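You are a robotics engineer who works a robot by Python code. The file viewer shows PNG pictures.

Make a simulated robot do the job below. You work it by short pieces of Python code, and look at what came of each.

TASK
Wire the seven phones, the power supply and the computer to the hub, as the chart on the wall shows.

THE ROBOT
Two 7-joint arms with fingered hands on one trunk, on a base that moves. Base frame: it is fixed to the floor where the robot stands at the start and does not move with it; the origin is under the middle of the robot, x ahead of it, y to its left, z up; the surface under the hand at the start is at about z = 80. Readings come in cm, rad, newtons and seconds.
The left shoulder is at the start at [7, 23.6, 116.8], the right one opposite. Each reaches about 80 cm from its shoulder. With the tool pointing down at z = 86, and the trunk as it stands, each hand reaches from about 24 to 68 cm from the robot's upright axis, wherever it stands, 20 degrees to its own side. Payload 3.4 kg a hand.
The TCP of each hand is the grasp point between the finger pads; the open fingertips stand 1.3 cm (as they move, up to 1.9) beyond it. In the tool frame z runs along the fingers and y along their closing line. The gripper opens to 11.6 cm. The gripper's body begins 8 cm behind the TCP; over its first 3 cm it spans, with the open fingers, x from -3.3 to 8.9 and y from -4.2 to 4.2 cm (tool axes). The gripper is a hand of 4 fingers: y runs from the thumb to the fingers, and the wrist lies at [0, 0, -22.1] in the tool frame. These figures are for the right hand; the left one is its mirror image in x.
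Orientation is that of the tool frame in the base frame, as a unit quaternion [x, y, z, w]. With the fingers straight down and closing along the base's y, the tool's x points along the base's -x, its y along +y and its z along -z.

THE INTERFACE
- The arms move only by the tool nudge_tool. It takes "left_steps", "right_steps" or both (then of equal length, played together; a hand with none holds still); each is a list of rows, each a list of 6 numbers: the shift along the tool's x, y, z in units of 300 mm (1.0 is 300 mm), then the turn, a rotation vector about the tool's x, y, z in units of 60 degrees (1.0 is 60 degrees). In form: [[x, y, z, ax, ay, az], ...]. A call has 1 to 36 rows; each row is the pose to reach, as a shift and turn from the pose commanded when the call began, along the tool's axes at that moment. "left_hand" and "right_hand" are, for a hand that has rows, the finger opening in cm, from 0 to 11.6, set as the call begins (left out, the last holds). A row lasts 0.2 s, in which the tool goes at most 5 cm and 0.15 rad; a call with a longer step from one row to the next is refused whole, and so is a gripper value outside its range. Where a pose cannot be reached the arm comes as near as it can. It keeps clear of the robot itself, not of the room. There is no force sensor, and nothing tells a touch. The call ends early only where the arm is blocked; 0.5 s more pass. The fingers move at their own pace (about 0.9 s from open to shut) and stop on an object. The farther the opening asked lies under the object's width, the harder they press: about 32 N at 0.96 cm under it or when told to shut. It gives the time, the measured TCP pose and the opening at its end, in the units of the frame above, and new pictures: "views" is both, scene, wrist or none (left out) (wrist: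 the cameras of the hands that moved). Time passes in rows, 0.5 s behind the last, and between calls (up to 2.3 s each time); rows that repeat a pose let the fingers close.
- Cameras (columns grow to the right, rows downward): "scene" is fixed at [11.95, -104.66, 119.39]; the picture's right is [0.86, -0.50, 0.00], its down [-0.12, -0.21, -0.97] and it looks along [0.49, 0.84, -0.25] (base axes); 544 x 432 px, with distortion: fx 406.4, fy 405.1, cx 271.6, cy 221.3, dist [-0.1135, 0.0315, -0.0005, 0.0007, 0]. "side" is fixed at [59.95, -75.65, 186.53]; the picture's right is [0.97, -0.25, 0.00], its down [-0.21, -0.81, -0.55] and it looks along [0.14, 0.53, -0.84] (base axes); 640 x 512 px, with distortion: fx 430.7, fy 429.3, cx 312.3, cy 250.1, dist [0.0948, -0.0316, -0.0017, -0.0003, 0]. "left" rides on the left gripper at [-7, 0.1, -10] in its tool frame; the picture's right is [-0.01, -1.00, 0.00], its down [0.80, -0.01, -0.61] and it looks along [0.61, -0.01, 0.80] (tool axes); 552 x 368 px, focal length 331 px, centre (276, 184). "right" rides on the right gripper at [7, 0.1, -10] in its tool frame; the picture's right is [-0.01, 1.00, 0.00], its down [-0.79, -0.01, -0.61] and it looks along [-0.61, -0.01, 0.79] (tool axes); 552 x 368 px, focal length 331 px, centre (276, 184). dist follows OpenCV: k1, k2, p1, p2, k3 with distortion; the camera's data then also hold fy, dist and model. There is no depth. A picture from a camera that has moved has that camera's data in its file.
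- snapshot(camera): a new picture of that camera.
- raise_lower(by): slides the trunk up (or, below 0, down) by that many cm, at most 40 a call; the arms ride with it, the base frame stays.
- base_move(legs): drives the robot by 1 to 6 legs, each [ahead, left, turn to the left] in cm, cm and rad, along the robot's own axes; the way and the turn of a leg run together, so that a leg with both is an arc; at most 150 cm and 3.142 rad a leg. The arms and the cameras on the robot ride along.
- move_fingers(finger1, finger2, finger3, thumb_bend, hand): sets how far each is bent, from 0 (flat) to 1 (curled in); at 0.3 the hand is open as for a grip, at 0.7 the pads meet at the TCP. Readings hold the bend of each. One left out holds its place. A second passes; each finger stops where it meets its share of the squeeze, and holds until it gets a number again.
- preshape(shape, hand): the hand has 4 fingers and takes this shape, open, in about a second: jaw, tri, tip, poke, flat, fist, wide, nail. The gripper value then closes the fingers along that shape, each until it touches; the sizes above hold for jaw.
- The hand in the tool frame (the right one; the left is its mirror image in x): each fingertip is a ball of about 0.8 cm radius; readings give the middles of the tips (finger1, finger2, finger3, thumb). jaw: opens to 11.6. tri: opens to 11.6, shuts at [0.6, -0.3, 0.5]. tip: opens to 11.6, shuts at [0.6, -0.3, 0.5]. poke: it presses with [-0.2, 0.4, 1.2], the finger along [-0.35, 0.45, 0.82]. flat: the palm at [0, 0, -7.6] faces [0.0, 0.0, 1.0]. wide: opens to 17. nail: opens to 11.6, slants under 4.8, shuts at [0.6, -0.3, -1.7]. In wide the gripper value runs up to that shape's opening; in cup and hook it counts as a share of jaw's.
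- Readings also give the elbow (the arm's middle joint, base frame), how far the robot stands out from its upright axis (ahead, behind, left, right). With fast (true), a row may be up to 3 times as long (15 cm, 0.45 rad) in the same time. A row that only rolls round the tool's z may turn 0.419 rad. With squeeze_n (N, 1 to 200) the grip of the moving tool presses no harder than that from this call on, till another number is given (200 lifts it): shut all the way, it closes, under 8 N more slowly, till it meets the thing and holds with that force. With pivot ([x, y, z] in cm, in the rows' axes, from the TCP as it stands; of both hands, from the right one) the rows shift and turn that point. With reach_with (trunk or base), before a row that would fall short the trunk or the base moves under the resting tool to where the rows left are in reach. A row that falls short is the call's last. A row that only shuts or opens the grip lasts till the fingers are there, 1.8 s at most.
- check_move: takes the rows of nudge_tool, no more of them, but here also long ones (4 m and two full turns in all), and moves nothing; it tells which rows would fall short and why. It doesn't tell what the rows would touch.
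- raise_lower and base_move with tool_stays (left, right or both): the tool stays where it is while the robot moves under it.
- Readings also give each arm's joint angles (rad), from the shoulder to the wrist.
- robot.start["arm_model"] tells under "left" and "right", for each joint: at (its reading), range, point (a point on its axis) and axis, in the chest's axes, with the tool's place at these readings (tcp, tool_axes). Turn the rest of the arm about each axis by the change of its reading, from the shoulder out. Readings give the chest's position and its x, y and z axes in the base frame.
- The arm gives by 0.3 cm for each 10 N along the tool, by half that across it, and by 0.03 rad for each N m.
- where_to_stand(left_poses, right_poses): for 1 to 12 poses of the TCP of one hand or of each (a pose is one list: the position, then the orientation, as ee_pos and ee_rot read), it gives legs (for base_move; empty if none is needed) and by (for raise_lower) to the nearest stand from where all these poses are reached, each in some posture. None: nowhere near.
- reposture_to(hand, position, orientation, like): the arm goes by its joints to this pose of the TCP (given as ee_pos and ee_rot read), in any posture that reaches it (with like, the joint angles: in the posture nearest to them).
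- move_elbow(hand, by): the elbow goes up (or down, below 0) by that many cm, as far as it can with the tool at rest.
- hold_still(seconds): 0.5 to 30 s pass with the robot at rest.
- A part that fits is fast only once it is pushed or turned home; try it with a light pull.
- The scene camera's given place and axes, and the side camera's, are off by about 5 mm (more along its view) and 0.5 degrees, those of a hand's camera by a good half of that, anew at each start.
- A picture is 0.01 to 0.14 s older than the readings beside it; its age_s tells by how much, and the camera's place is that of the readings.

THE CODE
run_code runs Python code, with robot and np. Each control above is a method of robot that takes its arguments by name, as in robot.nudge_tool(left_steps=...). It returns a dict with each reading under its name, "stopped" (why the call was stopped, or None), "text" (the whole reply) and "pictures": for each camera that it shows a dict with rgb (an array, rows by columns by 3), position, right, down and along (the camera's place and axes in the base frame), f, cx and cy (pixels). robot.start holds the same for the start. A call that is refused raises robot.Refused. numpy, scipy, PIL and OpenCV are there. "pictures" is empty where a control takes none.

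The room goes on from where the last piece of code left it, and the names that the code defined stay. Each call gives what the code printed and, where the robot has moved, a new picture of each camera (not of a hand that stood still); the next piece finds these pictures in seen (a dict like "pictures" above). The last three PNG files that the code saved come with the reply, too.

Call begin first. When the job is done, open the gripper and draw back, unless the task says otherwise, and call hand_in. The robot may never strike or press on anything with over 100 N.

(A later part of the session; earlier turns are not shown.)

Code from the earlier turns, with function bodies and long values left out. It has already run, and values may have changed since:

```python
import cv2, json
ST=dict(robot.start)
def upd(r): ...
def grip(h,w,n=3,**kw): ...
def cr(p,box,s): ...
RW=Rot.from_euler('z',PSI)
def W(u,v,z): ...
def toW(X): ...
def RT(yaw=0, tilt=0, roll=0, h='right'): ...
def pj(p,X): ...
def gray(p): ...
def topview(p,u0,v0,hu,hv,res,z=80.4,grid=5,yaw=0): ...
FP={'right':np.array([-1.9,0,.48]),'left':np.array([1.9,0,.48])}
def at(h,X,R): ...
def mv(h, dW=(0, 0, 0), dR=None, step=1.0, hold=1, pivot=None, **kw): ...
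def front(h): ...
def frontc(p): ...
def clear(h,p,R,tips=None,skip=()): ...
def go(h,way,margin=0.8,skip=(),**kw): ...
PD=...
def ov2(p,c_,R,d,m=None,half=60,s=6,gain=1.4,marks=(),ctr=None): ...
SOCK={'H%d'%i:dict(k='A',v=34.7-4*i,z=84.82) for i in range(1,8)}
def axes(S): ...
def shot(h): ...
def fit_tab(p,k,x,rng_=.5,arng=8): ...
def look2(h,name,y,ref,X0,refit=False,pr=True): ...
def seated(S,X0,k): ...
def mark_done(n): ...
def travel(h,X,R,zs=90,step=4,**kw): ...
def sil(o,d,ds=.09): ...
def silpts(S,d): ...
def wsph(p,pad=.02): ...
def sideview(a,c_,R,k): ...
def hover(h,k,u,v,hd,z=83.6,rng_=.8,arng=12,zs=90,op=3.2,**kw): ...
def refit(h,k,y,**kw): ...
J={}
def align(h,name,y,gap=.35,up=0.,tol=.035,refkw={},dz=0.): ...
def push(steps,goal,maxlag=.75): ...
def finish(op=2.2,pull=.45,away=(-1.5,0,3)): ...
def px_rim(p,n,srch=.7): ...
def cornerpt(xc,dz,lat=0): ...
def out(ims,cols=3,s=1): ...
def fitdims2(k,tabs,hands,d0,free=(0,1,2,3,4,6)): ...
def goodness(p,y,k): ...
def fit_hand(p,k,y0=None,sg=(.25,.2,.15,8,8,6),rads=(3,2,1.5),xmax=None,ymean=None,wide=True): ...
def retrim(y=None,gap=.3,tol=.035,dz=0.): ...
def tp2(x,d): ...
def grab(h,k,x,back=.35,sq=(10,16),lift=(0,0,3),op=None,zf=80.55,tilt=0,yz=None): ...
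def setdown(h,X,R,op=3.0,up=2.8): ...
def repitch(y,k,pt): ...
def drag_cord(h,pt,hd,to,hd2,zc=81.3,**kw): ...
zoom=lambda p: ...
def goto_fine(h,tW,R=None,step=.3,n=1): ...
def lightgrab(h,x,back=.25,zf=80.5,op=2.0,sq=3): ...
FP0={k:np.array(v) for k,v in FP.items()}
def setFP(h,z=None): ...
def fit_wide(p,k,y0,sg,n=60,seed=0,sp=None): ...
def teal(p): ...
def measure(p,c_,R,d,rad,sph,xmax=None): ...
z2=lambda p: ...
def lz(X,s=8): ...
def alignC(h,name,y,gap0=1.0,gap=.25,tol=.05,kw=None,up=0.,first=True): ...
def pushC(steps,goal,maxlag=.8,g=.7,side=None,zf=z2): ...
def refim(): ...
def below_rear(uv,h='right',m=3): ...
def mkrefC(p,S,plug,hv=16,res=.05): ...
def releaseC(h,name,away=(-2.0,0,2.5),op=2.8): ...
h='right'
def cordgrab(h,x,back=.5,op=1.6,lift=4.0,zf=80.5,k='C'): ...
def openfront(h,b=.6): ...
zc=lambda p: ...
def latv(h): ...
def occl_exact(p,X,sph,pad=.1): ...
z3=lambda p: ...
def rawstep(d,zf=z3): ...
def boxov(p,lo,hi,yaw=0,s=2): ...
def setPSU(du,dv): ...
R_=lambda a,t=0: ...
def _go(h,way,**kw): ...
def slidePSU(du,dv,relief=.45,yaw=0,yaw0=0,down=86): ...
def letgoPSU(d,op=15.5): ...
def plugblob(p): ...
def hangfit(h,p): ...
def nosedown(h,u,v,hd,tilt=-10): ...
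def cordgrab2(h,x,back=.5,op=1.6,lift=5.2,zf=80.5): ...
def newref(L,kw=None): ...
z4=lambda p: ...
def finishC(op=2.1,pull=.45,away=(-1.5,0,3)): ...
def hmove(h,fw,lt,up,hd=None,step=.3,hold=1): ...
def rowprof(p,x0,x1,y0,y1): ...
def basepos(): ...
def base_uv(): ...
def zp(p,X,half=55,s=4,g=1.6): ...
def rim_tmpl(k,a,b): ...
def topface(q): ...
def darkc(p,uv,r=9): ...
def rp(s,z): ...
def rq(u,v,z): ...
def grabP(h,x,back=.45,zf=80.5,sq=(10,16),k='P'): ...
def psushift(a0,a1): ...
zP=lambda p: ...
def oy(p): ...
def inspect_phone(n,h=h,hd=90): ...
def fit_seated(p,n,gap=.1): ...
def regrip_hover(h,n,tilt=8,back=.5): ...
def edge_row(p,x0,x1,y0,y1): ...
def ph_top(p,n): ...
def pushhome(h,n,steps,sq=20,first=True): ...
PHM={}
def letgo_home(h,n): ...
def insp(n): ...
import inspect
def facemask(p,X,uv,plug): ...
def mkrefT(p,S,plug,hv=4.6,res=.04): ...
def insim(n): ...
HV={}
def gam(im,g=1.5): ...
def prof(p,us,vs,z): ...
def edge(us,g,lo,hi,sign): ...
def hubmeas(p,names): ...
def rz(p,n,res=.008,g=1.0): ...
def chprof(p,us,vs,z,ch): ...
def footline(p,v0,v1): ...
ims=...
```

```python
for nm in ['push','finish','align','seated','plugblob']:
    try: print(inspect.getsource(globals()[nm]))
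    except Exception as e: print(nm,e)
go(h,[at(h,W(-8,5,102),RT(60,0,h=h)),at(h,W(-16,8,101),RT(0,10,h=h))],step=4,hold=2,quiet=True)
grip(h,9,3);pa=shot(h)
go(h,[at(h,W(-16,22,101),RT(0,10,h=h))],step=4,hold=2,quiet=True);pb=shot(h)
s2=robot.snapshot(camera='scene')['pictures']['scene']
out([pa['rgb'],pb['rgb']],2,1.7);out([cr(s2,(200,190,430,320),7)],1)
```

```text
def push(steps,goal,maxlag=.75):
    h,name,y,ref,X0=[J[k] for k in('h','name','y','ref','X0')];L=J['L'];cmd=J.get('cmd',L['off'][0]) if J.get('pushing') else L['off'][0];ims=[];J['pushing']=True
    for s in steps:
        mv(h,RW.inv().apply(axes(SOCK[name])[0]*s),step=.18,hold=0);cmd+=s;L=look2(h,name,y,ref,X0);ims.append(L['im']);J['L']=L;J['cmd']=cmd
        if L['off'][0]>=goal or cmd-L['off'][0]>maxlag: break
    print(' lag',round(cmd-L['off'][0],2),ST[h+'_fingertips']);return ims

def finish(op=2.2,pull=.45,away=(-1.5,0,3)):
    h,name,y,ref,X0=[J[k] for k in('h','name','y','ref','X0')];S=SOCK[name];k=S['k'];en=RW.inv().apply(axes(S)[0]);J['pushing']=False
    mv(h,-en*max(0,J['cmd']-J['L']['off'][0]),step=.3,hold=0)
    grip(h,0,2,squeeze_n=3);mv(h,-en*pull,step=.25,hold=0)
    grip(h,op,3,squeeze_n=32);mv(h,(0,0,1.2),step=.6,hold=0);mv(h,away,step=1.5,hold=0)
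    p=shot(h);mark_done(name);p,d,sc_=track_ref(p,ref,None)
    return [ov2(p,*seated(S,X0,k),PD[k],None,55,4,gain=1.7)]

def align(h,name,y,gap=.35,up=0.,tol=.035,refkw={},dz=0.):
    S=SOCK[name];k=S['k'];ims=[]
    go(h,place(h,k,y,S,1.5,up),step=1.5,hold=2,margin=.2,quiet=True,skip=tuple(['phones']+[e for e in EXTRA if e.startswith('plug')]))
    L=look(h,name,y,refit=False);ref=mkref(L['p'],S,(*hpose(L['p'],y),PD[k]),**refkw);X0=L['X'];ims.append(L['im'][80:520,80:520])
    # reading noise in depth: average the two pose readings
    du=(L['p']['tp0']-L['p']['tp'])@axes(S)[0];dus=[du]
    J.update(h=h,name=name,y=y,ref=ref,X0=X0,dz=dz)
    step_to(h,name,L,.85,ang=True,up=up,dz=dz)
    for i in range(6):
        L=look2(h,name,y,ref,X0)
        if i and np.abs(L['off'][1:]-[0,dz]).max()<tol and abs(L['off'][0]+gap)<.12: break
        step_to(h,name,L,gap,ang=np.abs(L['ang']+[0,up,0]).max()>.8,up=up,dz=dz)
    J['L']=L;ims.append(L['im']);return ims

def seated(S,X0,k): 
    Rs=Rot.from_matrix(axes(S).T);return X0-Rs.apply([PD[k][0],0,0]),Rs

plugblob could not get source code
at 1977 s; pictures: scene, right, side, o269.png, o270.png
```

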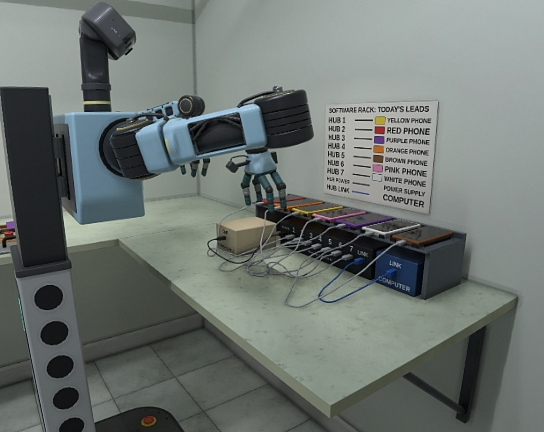

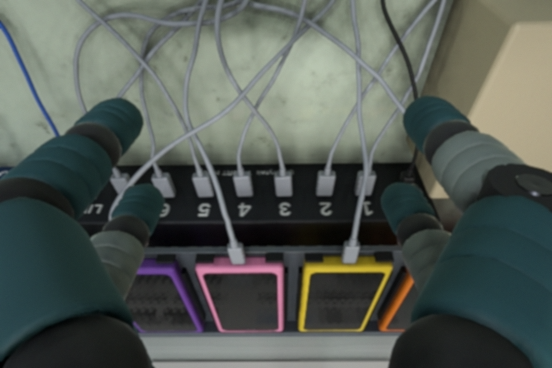

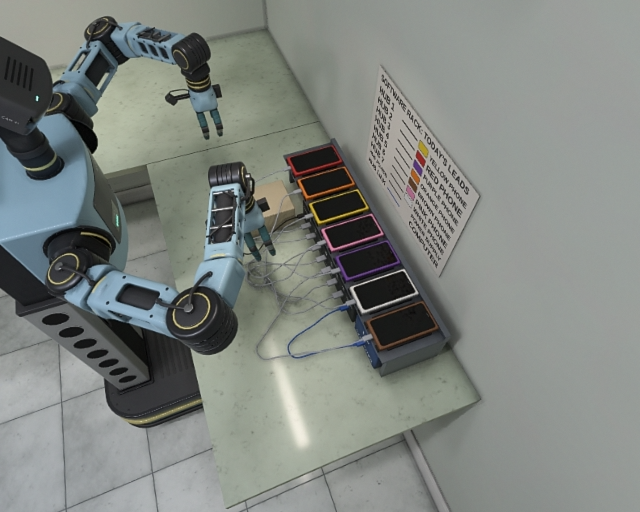

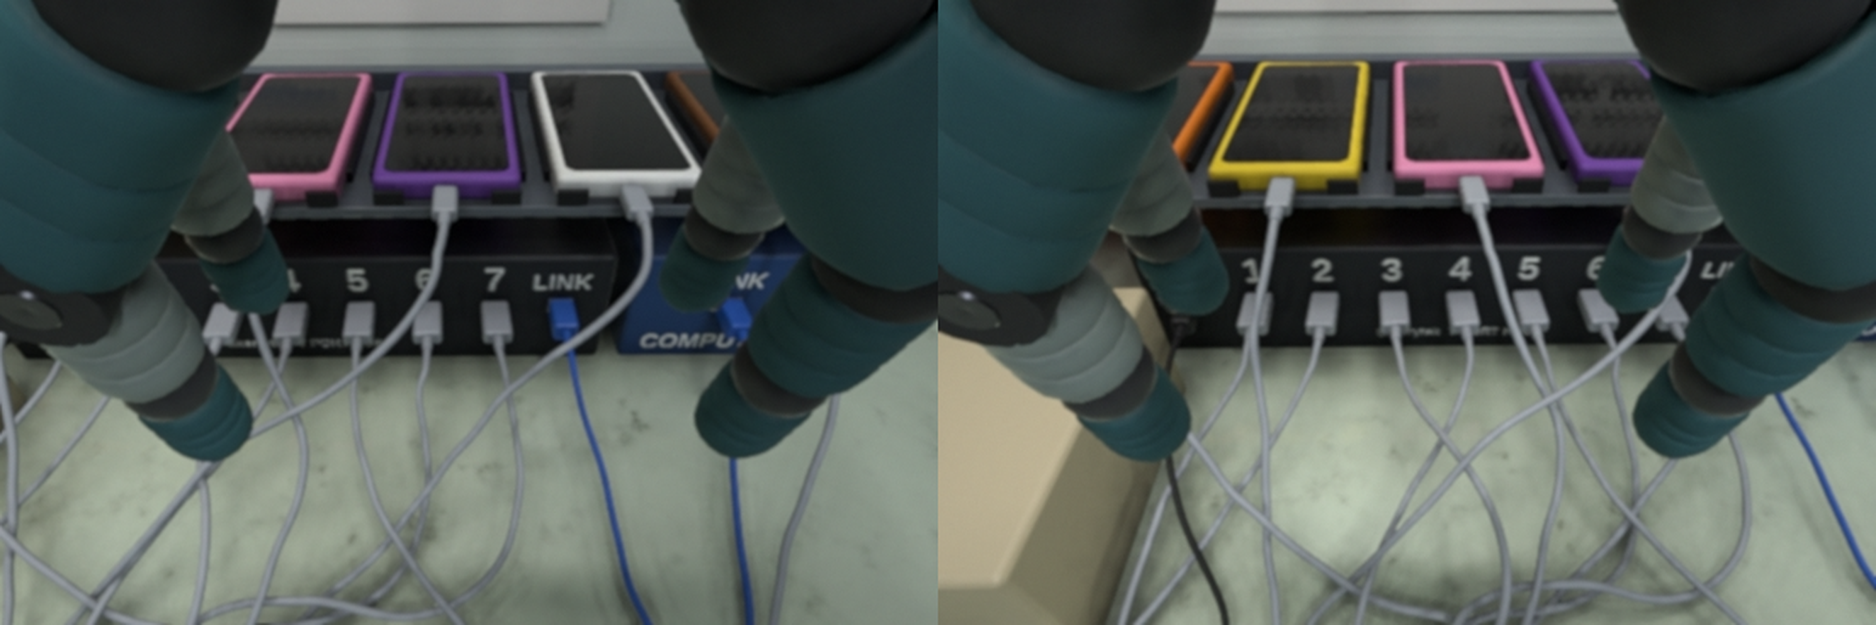

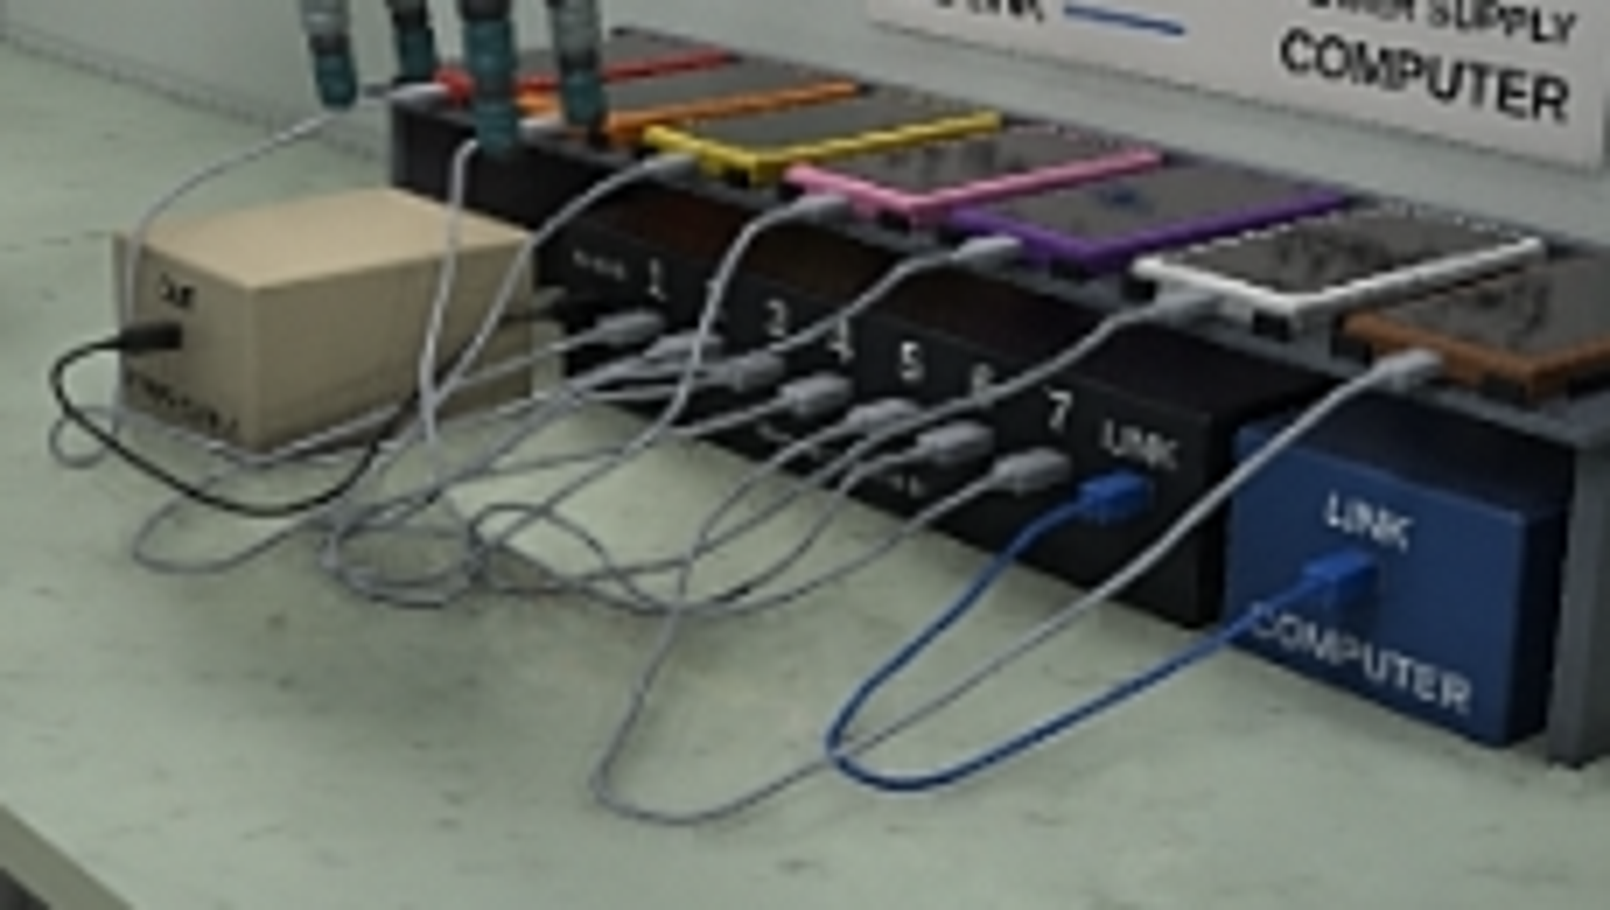

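```python
upd(robot.preshape(shape='jaw',hand=h));grip(h,1.2,4,squeeze_n=32);print(ST[h+'_fingertips'])
FP[h]=np.array([-1.9,0,.45]);J['modeT']=J['modeC']=J['modeG']=False
HT={}
def hubpose(n,s,tilt=35,yaw=0,back=.3,dv=0,dz=0,roll=0):
    S=SOCK[n];R=RT(S['hd']+yaw,tilt,roll,h=h);X=W(S['u']-.12-PD[S['k']][0]-back,S['v']+dv,S['z']+dz)-R.apply([0,0,s])
    return at(h,X,R)
for s in(16,10,6,3,0): print(s,clear(h,*hubpose('H3',s),skip=('plug_H3',)))
go(h,[hubpose('H3',17,dv=.5)],step=3,hold=1,quiet=True);p1=shot(h)
go(h,[hubpose('H3',10,dv=.5)],step=2,hold=1,quiet=True);p2=shot(h)
out([p1['rgb'],p2['rgb']],2,1.6)
```

```text
[[1.92, 1.36, 0.56], [-1.93, 1.35, 0.47], [-1.9, -1.43, 0.41], [1.88, -1.4, 0.53]]
16 (np.float64(8.62), 'plug_pink')
10 (np.float64(4.01), 'plug_pink')
6 (np.float64(2.39), 'plug_pink')
3 (np.float64(1.88), 'plug_H4')
0 (np.float64(0.01), 'plug_H4')
at 1983 s; pictures: scene, right, side, o271.png
```

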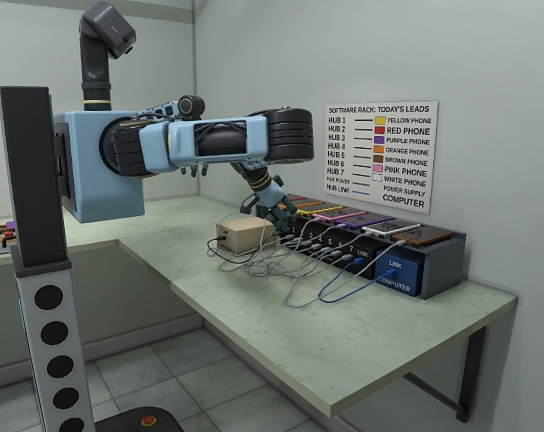

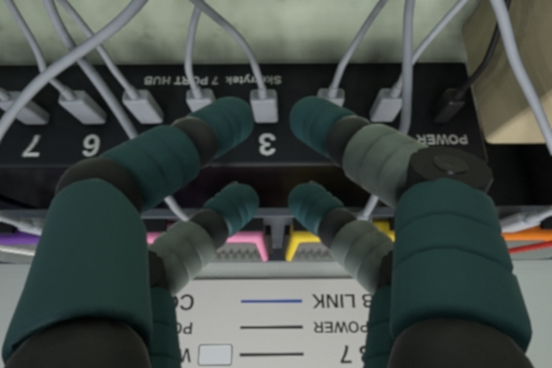

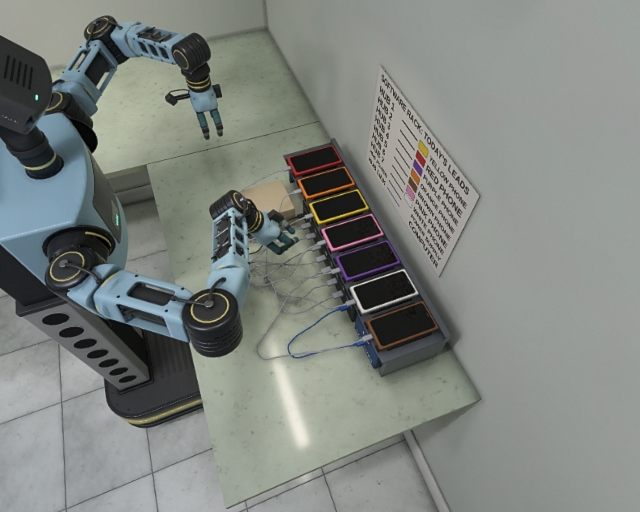

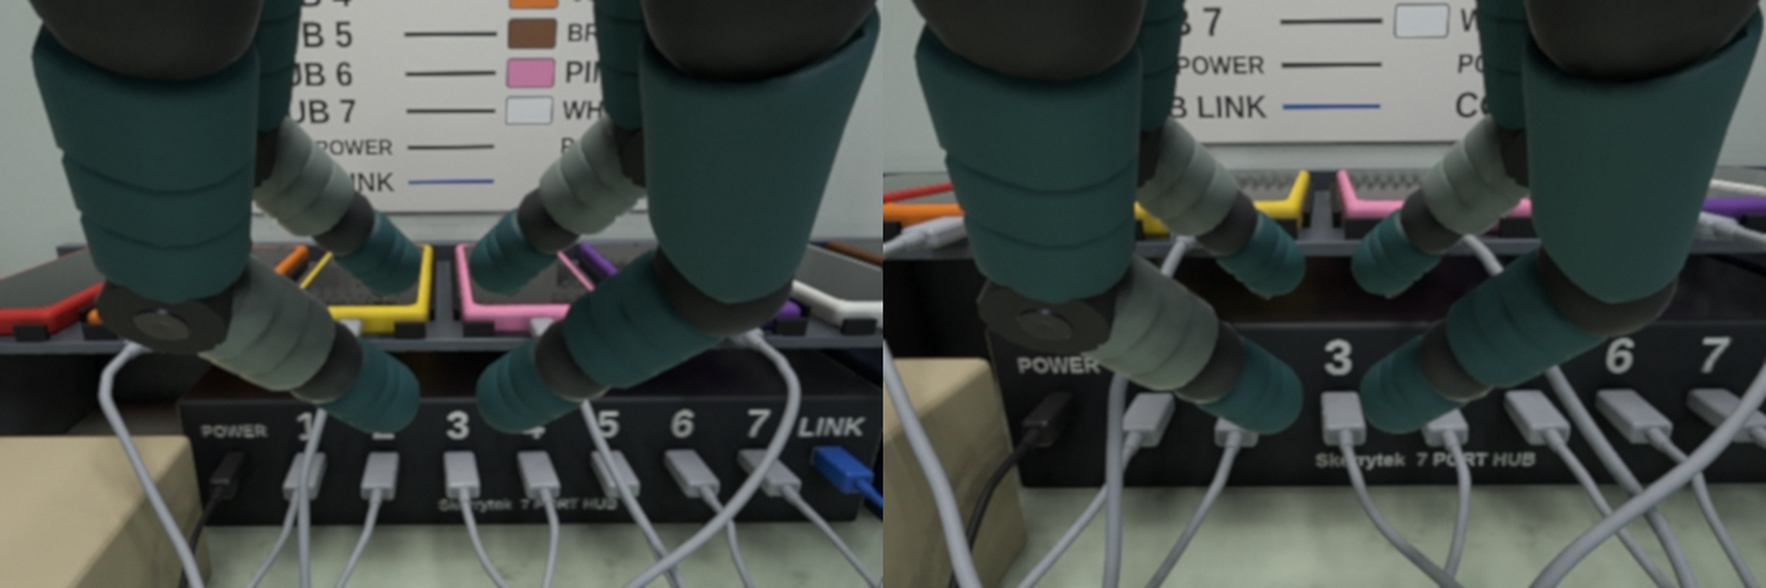

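```python
def forkpose(n,s,tilt=32,yaw=0,so=.5,dv=0,dz=0,roll=0):
    S=SOCK[n];return hubpose(n,s,tilt,yaw,PD[S['k']][0]+.72+so,dv,dz,roll)
go(h,[forkpose('H3',6,dv=.3)],step=1.2,hold=1,quiet=True);p1=shot(h)
go(h,[forkpose('H3',2.5)],step=1.0,hold=2,quiet=True,margin=.2,skip=('plug_H3',));p2=shot(h)
c_,Rp,z,m=fit_seated(p2,'H3');print(z.round(2),len(m[0]),front(h),frontc(p2))
out([p1['rgb'],p2['rgb'],ov2(p2,c_,Rp,PD['A'],m,50,3.6)],3,1.2)
```

```text
[-0.05 -0.1   0.14] 71 [-6.307 22.772 86.958] [-6.296 22.783 86.994]
at 1986 s; pictures: scene, right, side, o272.png
```

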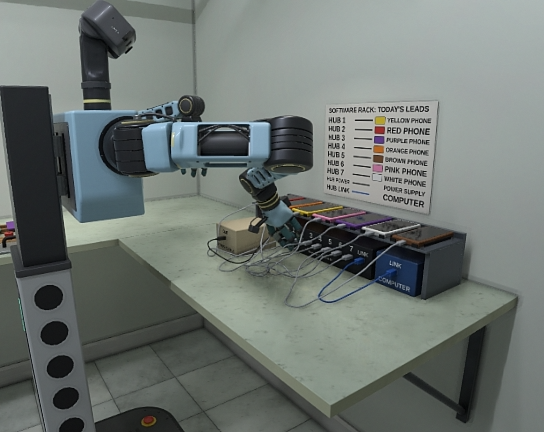

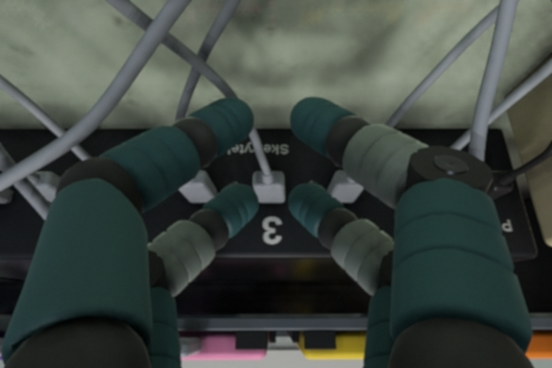

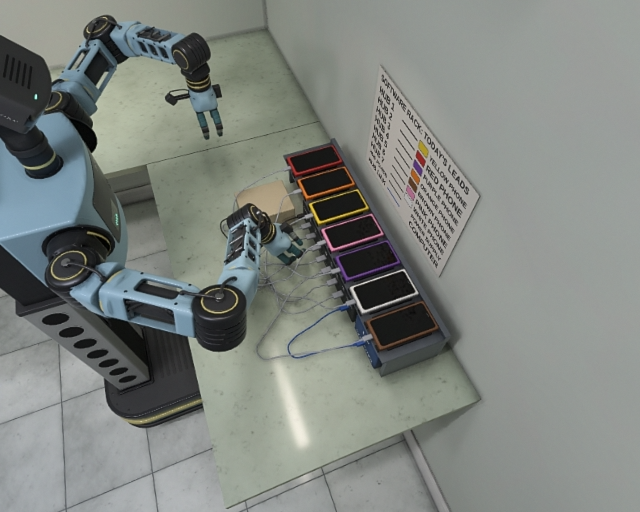

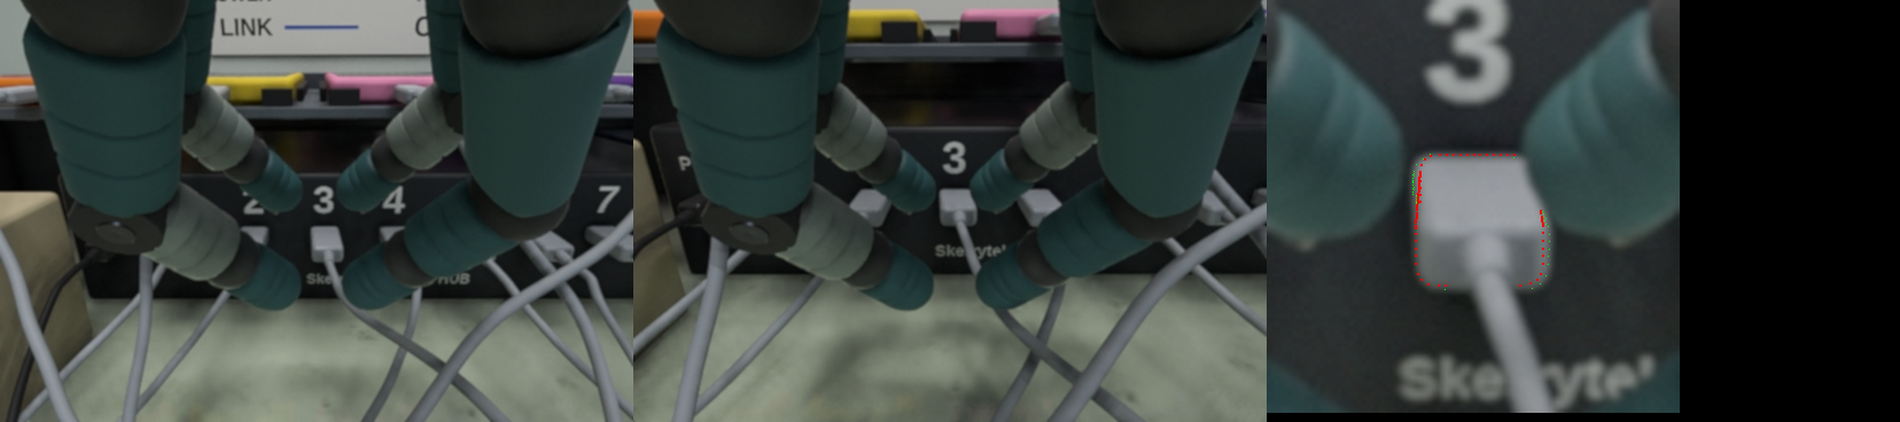

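```python
tgt=np.array([SOCK['H3']['u']-.12-2.75-.72-.45,22.52,84.9])
mv(h,(tgt-frontc(p2))*[.5,1,.5],step=.6,hold=1);p=shot(h);ims=[zc(p)]
mv(h,tgt-frontc(p),step=.5,hold=2);p=shot(h);ims.append(zc(p));print(frontc(p),ST[h+'_fingertips'])
grip(h,.6,3,squeeze_n=32);p=shot(h);ims.append(zc(p));print(frontc(p),ST[h+'_fingertips'])
out(ims+[p['rgb']],4)
```

```text
[-5.006 22.433 84.977] [[1.92, 1.36, 0.56], [-1.87, 1.43, 0.5], [-1.9, -1.43, 0.41], [1.88, -1.4, 0.53]]
[-5.033 22.44  85.005] [[1.88, 0.63, 0.22], [-1.95, 0.79, 0.43], [-1.92, -0.84, 0.26], [2.0, -0.77, 0.44]]
at 1990 s; pictures: scene, right, side, o273.png
```

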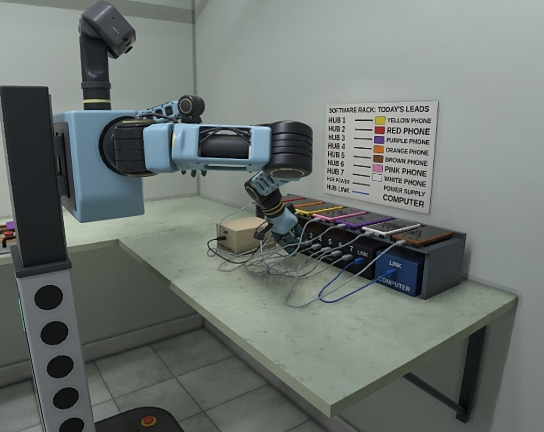

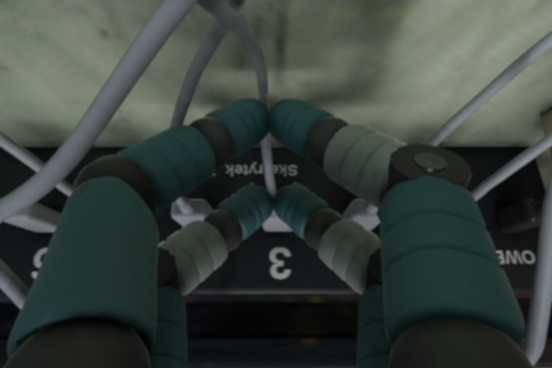

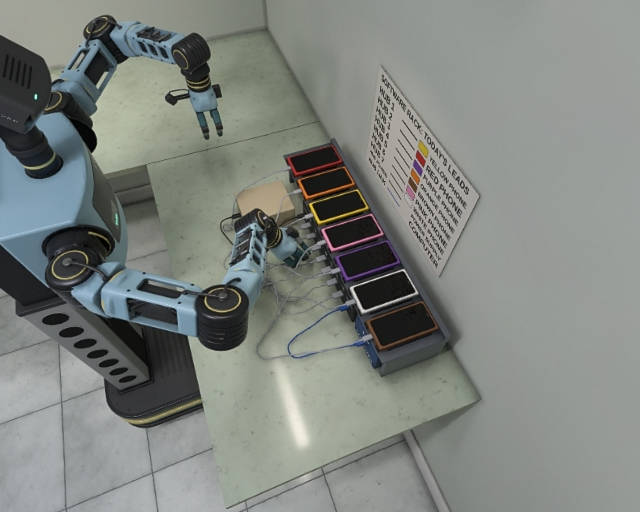

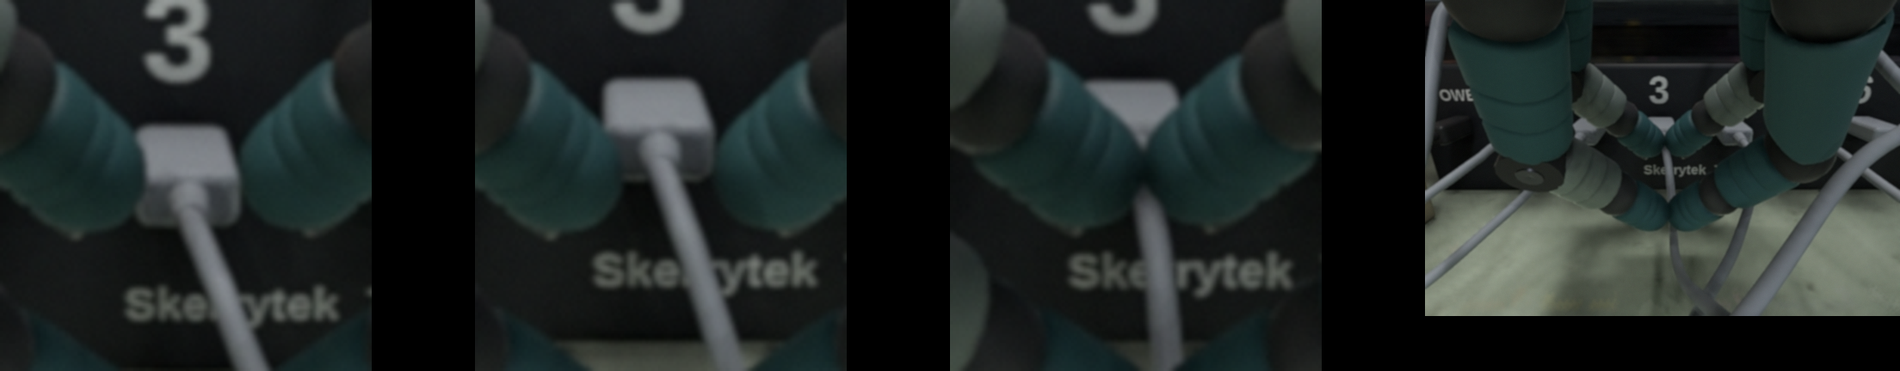

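```python
def hub_ref(p,n):
    S=SOCK[n];en,el,ez=axes(S);C=W(S['u'],S['v'],S['z'])
    A=np.arange(-14,14,.05);B=np.arange(80.3-S['z'],88.3-S['z'],.05);X=C+A[None,:,None]*el+B[:,None,None]*ez
    return X
grip(h,1.2,3,squeeze_n=8);print(ST[h+'_fingertips'])
S=SOCK['H3'];en=RW.inv().apply(axes(S)[0])
mv(h,en*.4+[0,.04,0],step=.2,hold=1);p=shot(h);ims=[zc(p)];print(frontc(p))
grip(h,0,5,squeeze_n=8);p=shot(h);ims.append(zc(p));print(frontc(p),ST[h+'_fingertips'])
out(ims,4)
```

```text
[[1.92, 1.42, 0.46], [-1.86, 1.42, 0.48], [-1.94, -1.41, 0.59], [1.86, -1.39, 0.45]]
[-4.551 22.52  84.897]
[-4.602 22.417 84.884] [[1.86, 0.73, 0.58], [-1.79, 0.92, 0.49], [-1.94, -0.81, 0.51], [1.92, -0.33, 0.59]]
at 1994 s; pictures: scene, right, side, o274.png
```

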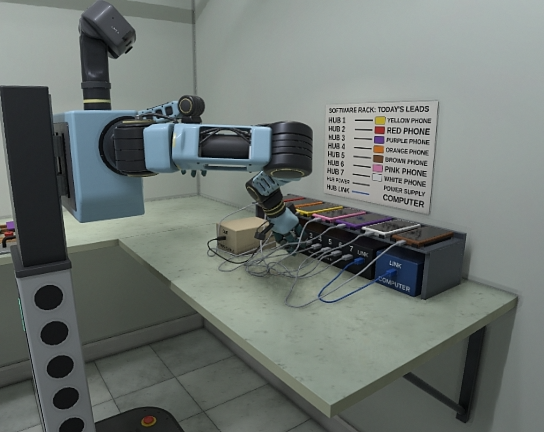

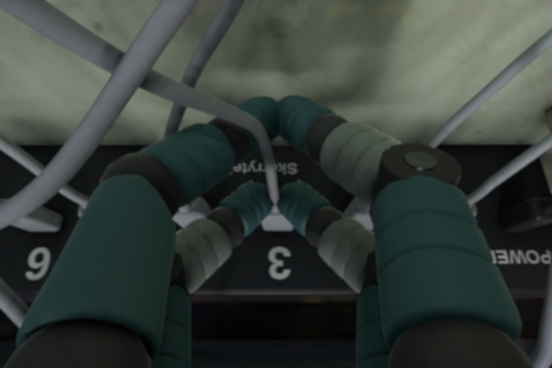

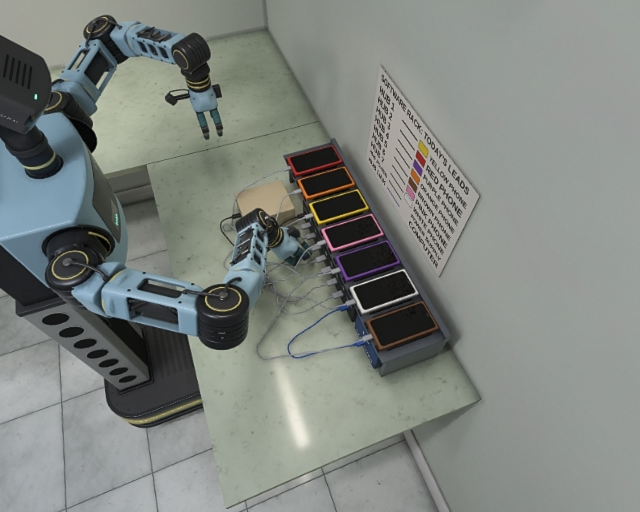

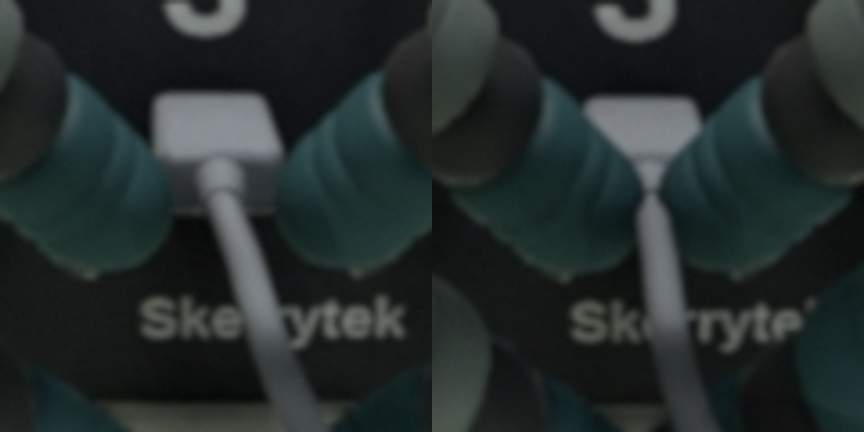

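```python
def topgap(p,n):
    # vertical distance (cm, on the hub face) from the foot of the port's numeral to the plug's top front edge
    S=SOCK[n];zs=np.arange(84.6,88,.01);X=np.array([[W(S['u'],v,z) for v in S['v']+np.linspace(-.45,.45,13)] for z in zs]);uv=pj(p,X).astype(np.float32)
    g=cv2.remap(gray(p),uv[...,0],uv[...,1],cv2.INTER_CUBIC).mean(1)
    e1=edge(zs,g,84.9,85.7,-1);e2=edge(zs,g,85.8,86.6,1);return e2-e1
def forkpush(n,steps,first=True):
    S=SOCK[n];en=RW.inv().apply(axes(S)[0]);ims=[]
    if first:
        p=shot(h);PHM.update(cmd=0,f0=(front(h)+frontc(p))/2,n=n,adv=0);ims.append(zc(p));print(' gap %.3f'%topgap(p,n))
    for s in steps:
        mv(h,en*s,step=.2,hold=0);PHM['cmd']+=s;p=shot(h);d=(front(h)+frontc(p))/2-PHM['f0'];PHM['adv']=d@en
        print(' cmd %.2f adv %.2f dz %.2f gap %.3f'%(PHM['cmd'],d@en,d[2],topgap(p,n)),np.array(ST[h+'_fingertips'])[1:3].tolist());ims.append(zc(p))
    return ims
ims=forkpush('H3',[.15]*6);out(ims,4)
```

```text
gap 0.836
 cmd 0.15 adv 0.03 dz -0.02 gap 0.842 [[-1.79, 0.92, 0.49], [-2.0, -0.79, 0.49]]
 cmd 0.30 adv 0.05 dz -0.03 gap 0.835 [[-1.79, 0.92, 0.49], [-2.0, -0.79, 0.49]]
 cmd 0.45 adv 0.04 dz -0.00 gap 0.832 [[-1.79, 0.92, 0.49], [-2.0, -0.79, 0.49]]
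 cmd 0.60 adv 0.28 dz 0.04 gap 0.813 [[-1.92, 0.84, 0.6], [-2.0, -0.79, 0.49]]
 cmd 0.75 adv 0.32 dz 0.04 gap 0.811 [[-1.9, 0.98, 0.52], [-2.0, -0.79, 0.49]]
 cmd 0.90 adv 0.30 dz 0.10 gap 0.814 [[-1.81, 0.87, 0.59], [-2.0, -0.79, 0.49]]
at 1997 s; pictures: scene, side, o275.png
```

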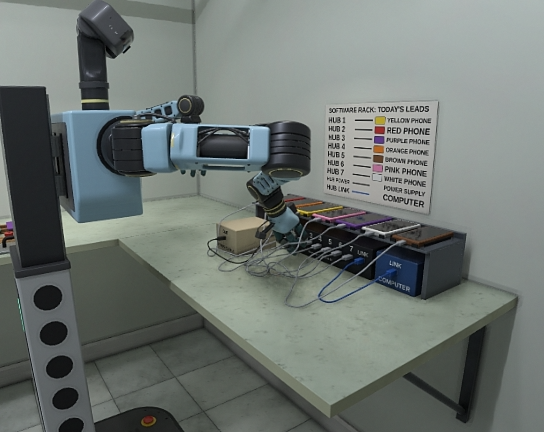

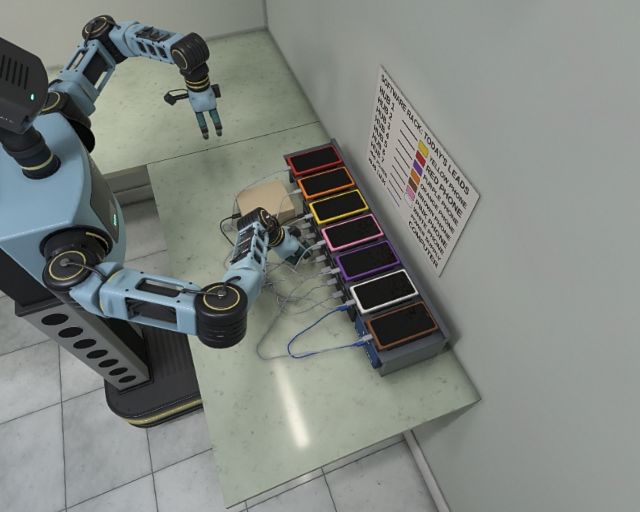

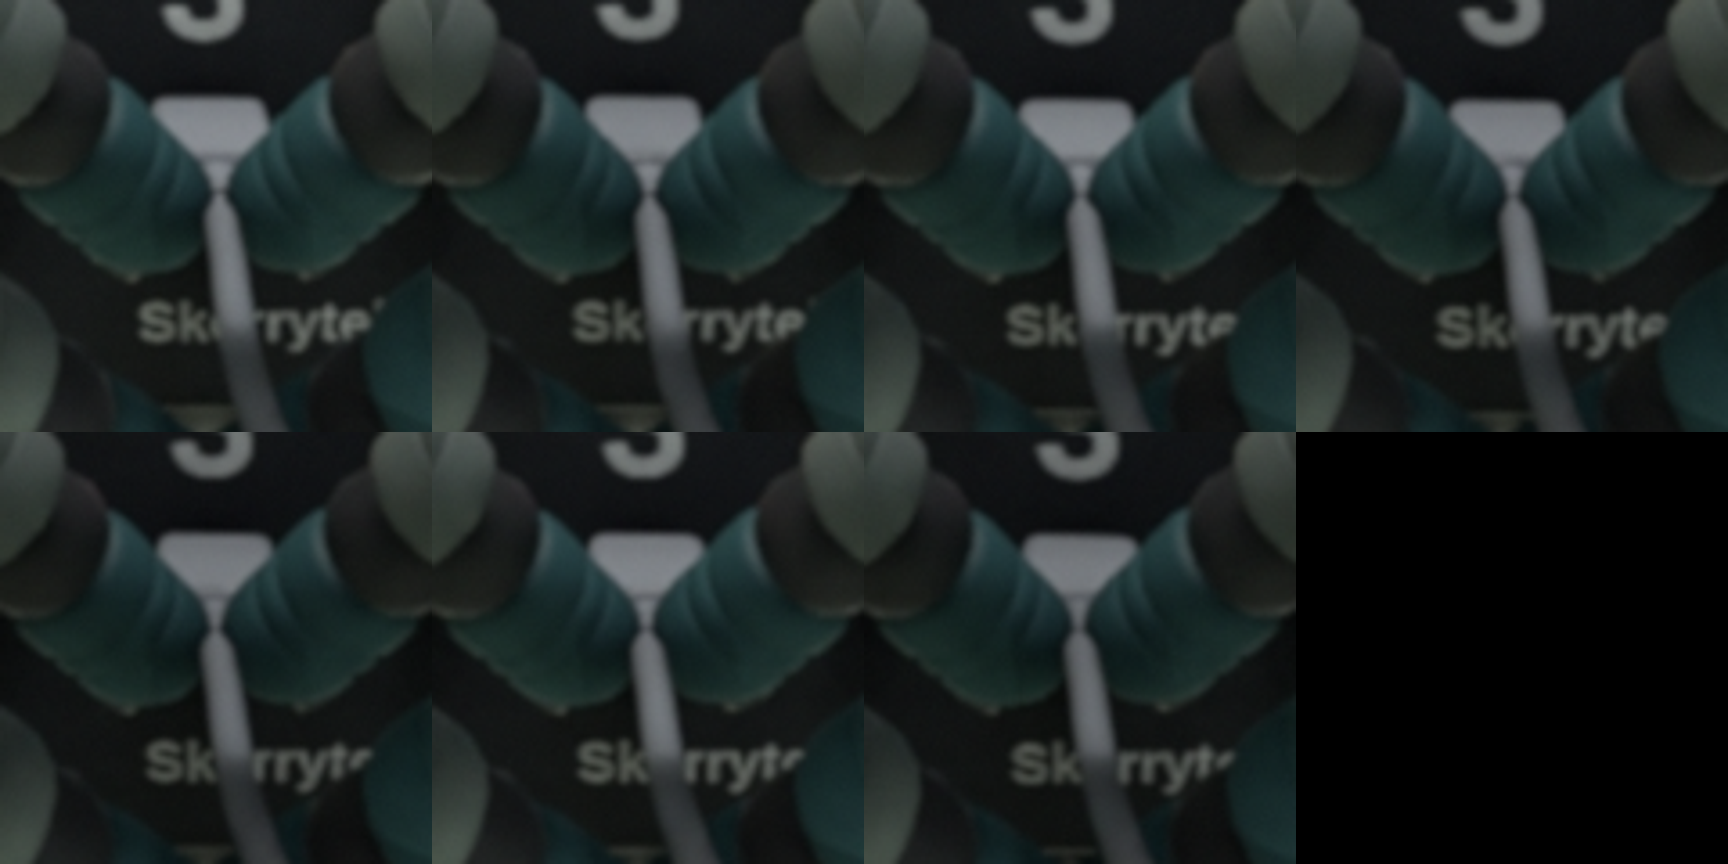

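```python
mv(h,-en*(PHM['cmd']-PHM['adv']),step=.3,hold=0);grip(h,1.6,3,squeeze_n=8);p=shot(h);print('%.3f'%topgap(p,'H3'));ims=[p['rgb']]
mv(h,(-.9,0,.5),step=.5,hold=0);grip(h,2.6,3);mv(h,(-.4,-.7,1.0),step=.5,hold=1);ims.append(shot(h)['rgb'])
mv(h,(-1.0,0,1.8),step=.7,hold=1);ims.append(shot(h)['rgb']);out(ims,3,1.15)
```

```text
0.816
at 2003 s; pictures: scene, right, side, o276.png
```

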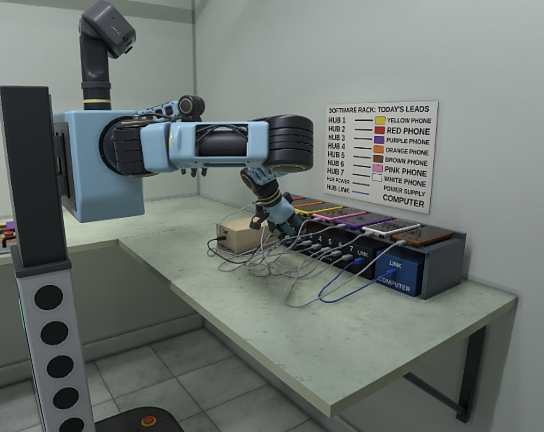

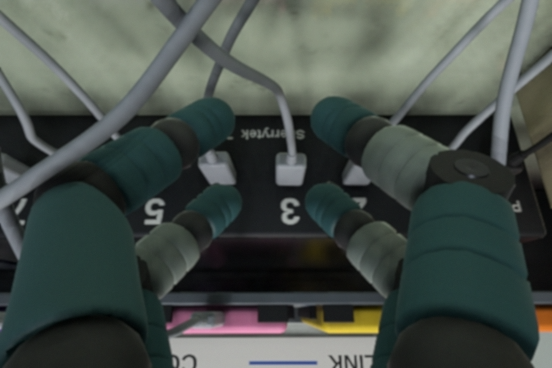

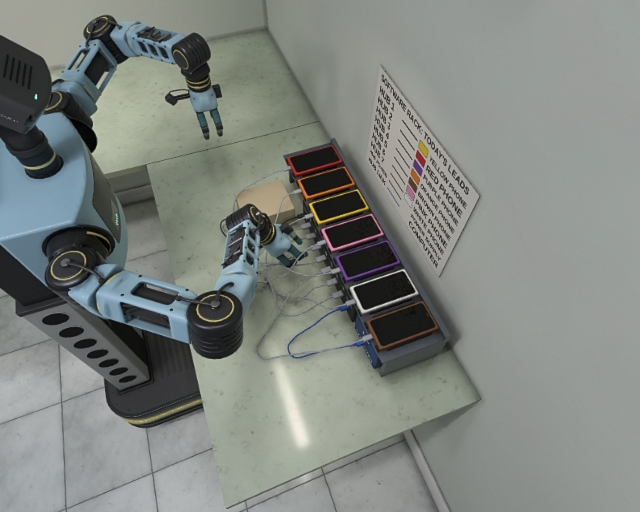

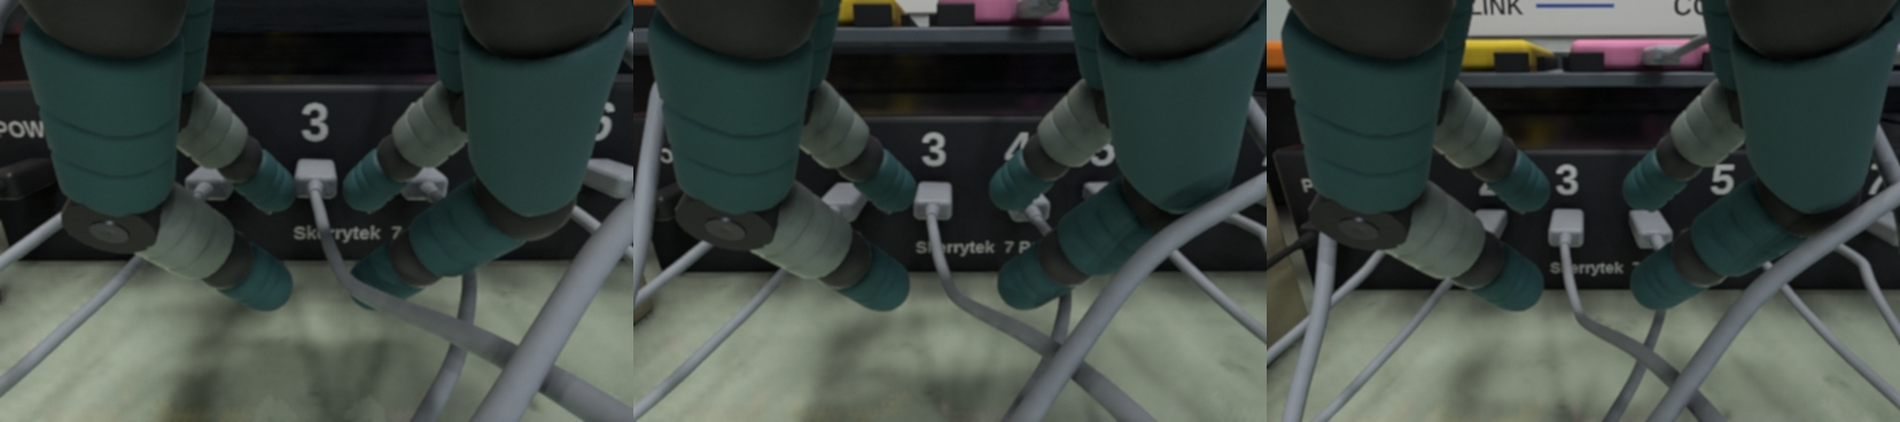

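```python
grip(h,1.2,3,squeeze_n=32)
go(h,[forkpose('H3',6,dv=.5)],step=1.0,hold=0,quiet=True);ims=[shot(h)['rgb']]
go(h,[forkpose('H3',10,dv=.6)],step=1.2,hold=0,quiet=True);ims.append(shot(h)['rgb'])
go(h,[forkpose('H3',17,dv=.6)],step=1.5,hold=0,quiet=True);ims.append(shot(h)['rgb']);out(ims,3,1.15)
```

```text
at 2009 s; pictures: scene, right, side, o277.png
```

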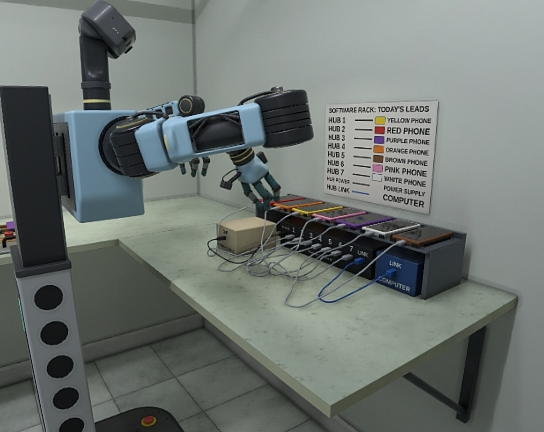

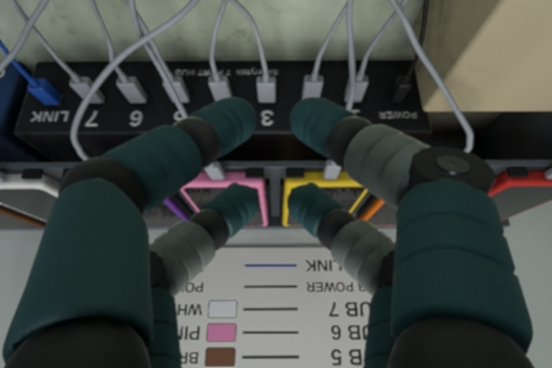

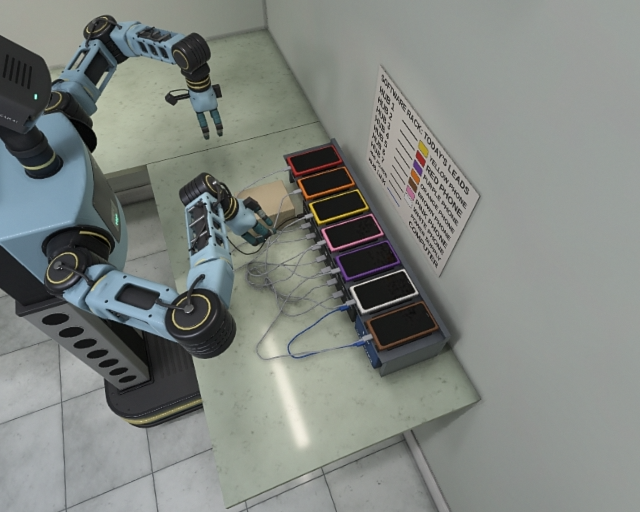

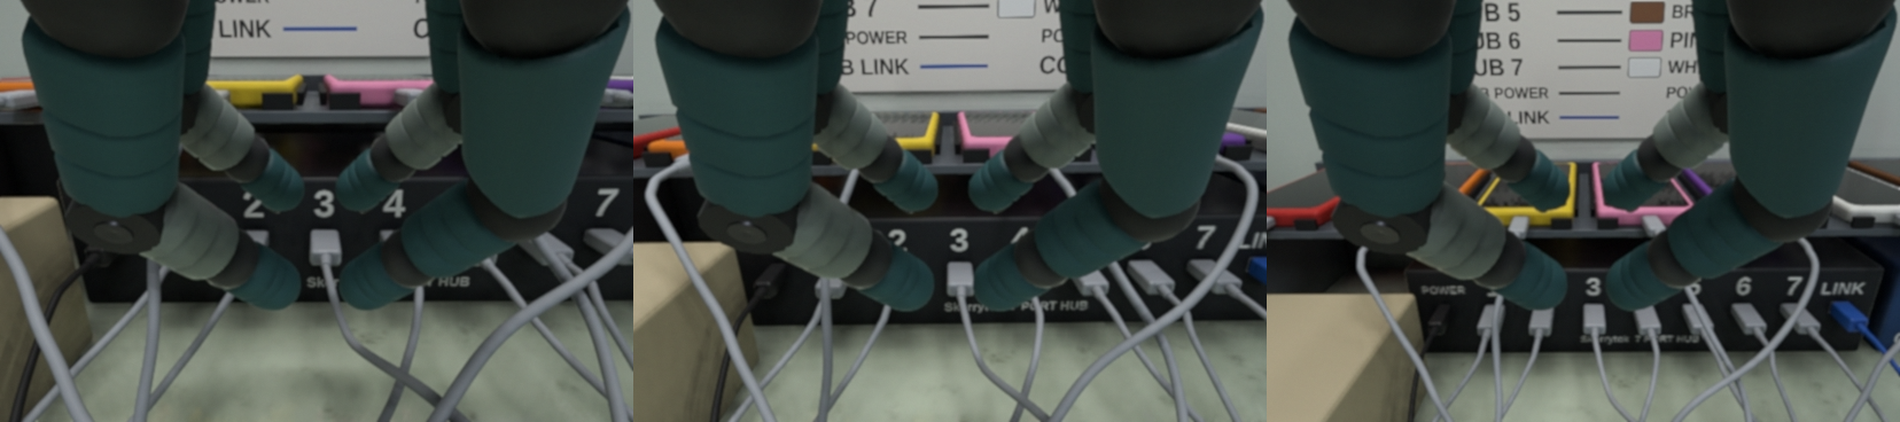

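```python
def over(vv,u=-3.4):
    R=RT(90,0,h=h);X=W(u,vv,96.6)-R.apply(FP0[h]);go(h,[(X,R)],step=3,hold=2,quiet=True);return shot(h)
def rears(p,names=('H7','H6','H5','H4','H3','H2','H1')):
    k,n_,sd=footline(p,0,37);o={}
    for n in names:
        S=SOCK[n];d=PD[S['k']];zt=S['z']+d[2]-.15;uv=pj(p,W(S['u']-2*d[0],S['v'],zt))
        if not(8<uv[1]<330): continue
        us=np.arange(-5,-2,.01);vs=S['v']+np.r_[np.linspace(-.6,-.42,4),np.linspace(.45,.6,4)]*d[1]/.785
        g=chprof(p,us,vs,zt,'gb');e=edge(us,g,-4.1,-3.0,-1);o[n]=round(float(np.polyval(k,S['v'])-e),2)
    return o
grip(h,6,3);go(h,[at(h,W(-9,19,101),RT(50,10,h=h))],step=3,hold=0,quiet=True)
HV2={vv:over(vv) for vv in(17,19)}
for vv in HV2: print(vv,rears(HV2[vv]))
print('before',rears(HV[17]))
out([gam(topview(q,-2.2,22,2.6,14,.016,85.25,0)) for q in(HV[17],HV2[17],HV2[19])],1)
```

```text
Traceback (most recent call last):
  File "code353", line 12, in <module>
    HV2={vv:over(vv) for vv in(17,19)}
            ~~~~^^^^
  File "code353", line 2, in over
    R=RT(90,0,h=h);X=W(u,vv,96.6)-R.apply(FP0[h]);go(h,[(X,R)],step=3,hold=2,quiet=True);return shot(h)
                                                  ~~^^^^^^^^^^^^^^^^^^^^^^^^^^^^^^^^^^^^
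  File "code26", line 37, in go
    if cs[i][0]<min(margin,c0-.05): raise RuntimeError('too close %s at %s'%(cs[i],toW(rows[i][0])))
                                    ^^^^^^^^^^^^^^^^^^^^^^^^^^^^^^^^^^^^^^^^^^^^^^^^^^^^^^^^^^^^^^^^
RuntimeError: too close (np.float64(0.17), 'phones') at [-3.4  15.1  94.95]
at 2012 s; pictures: scene, right, side
```

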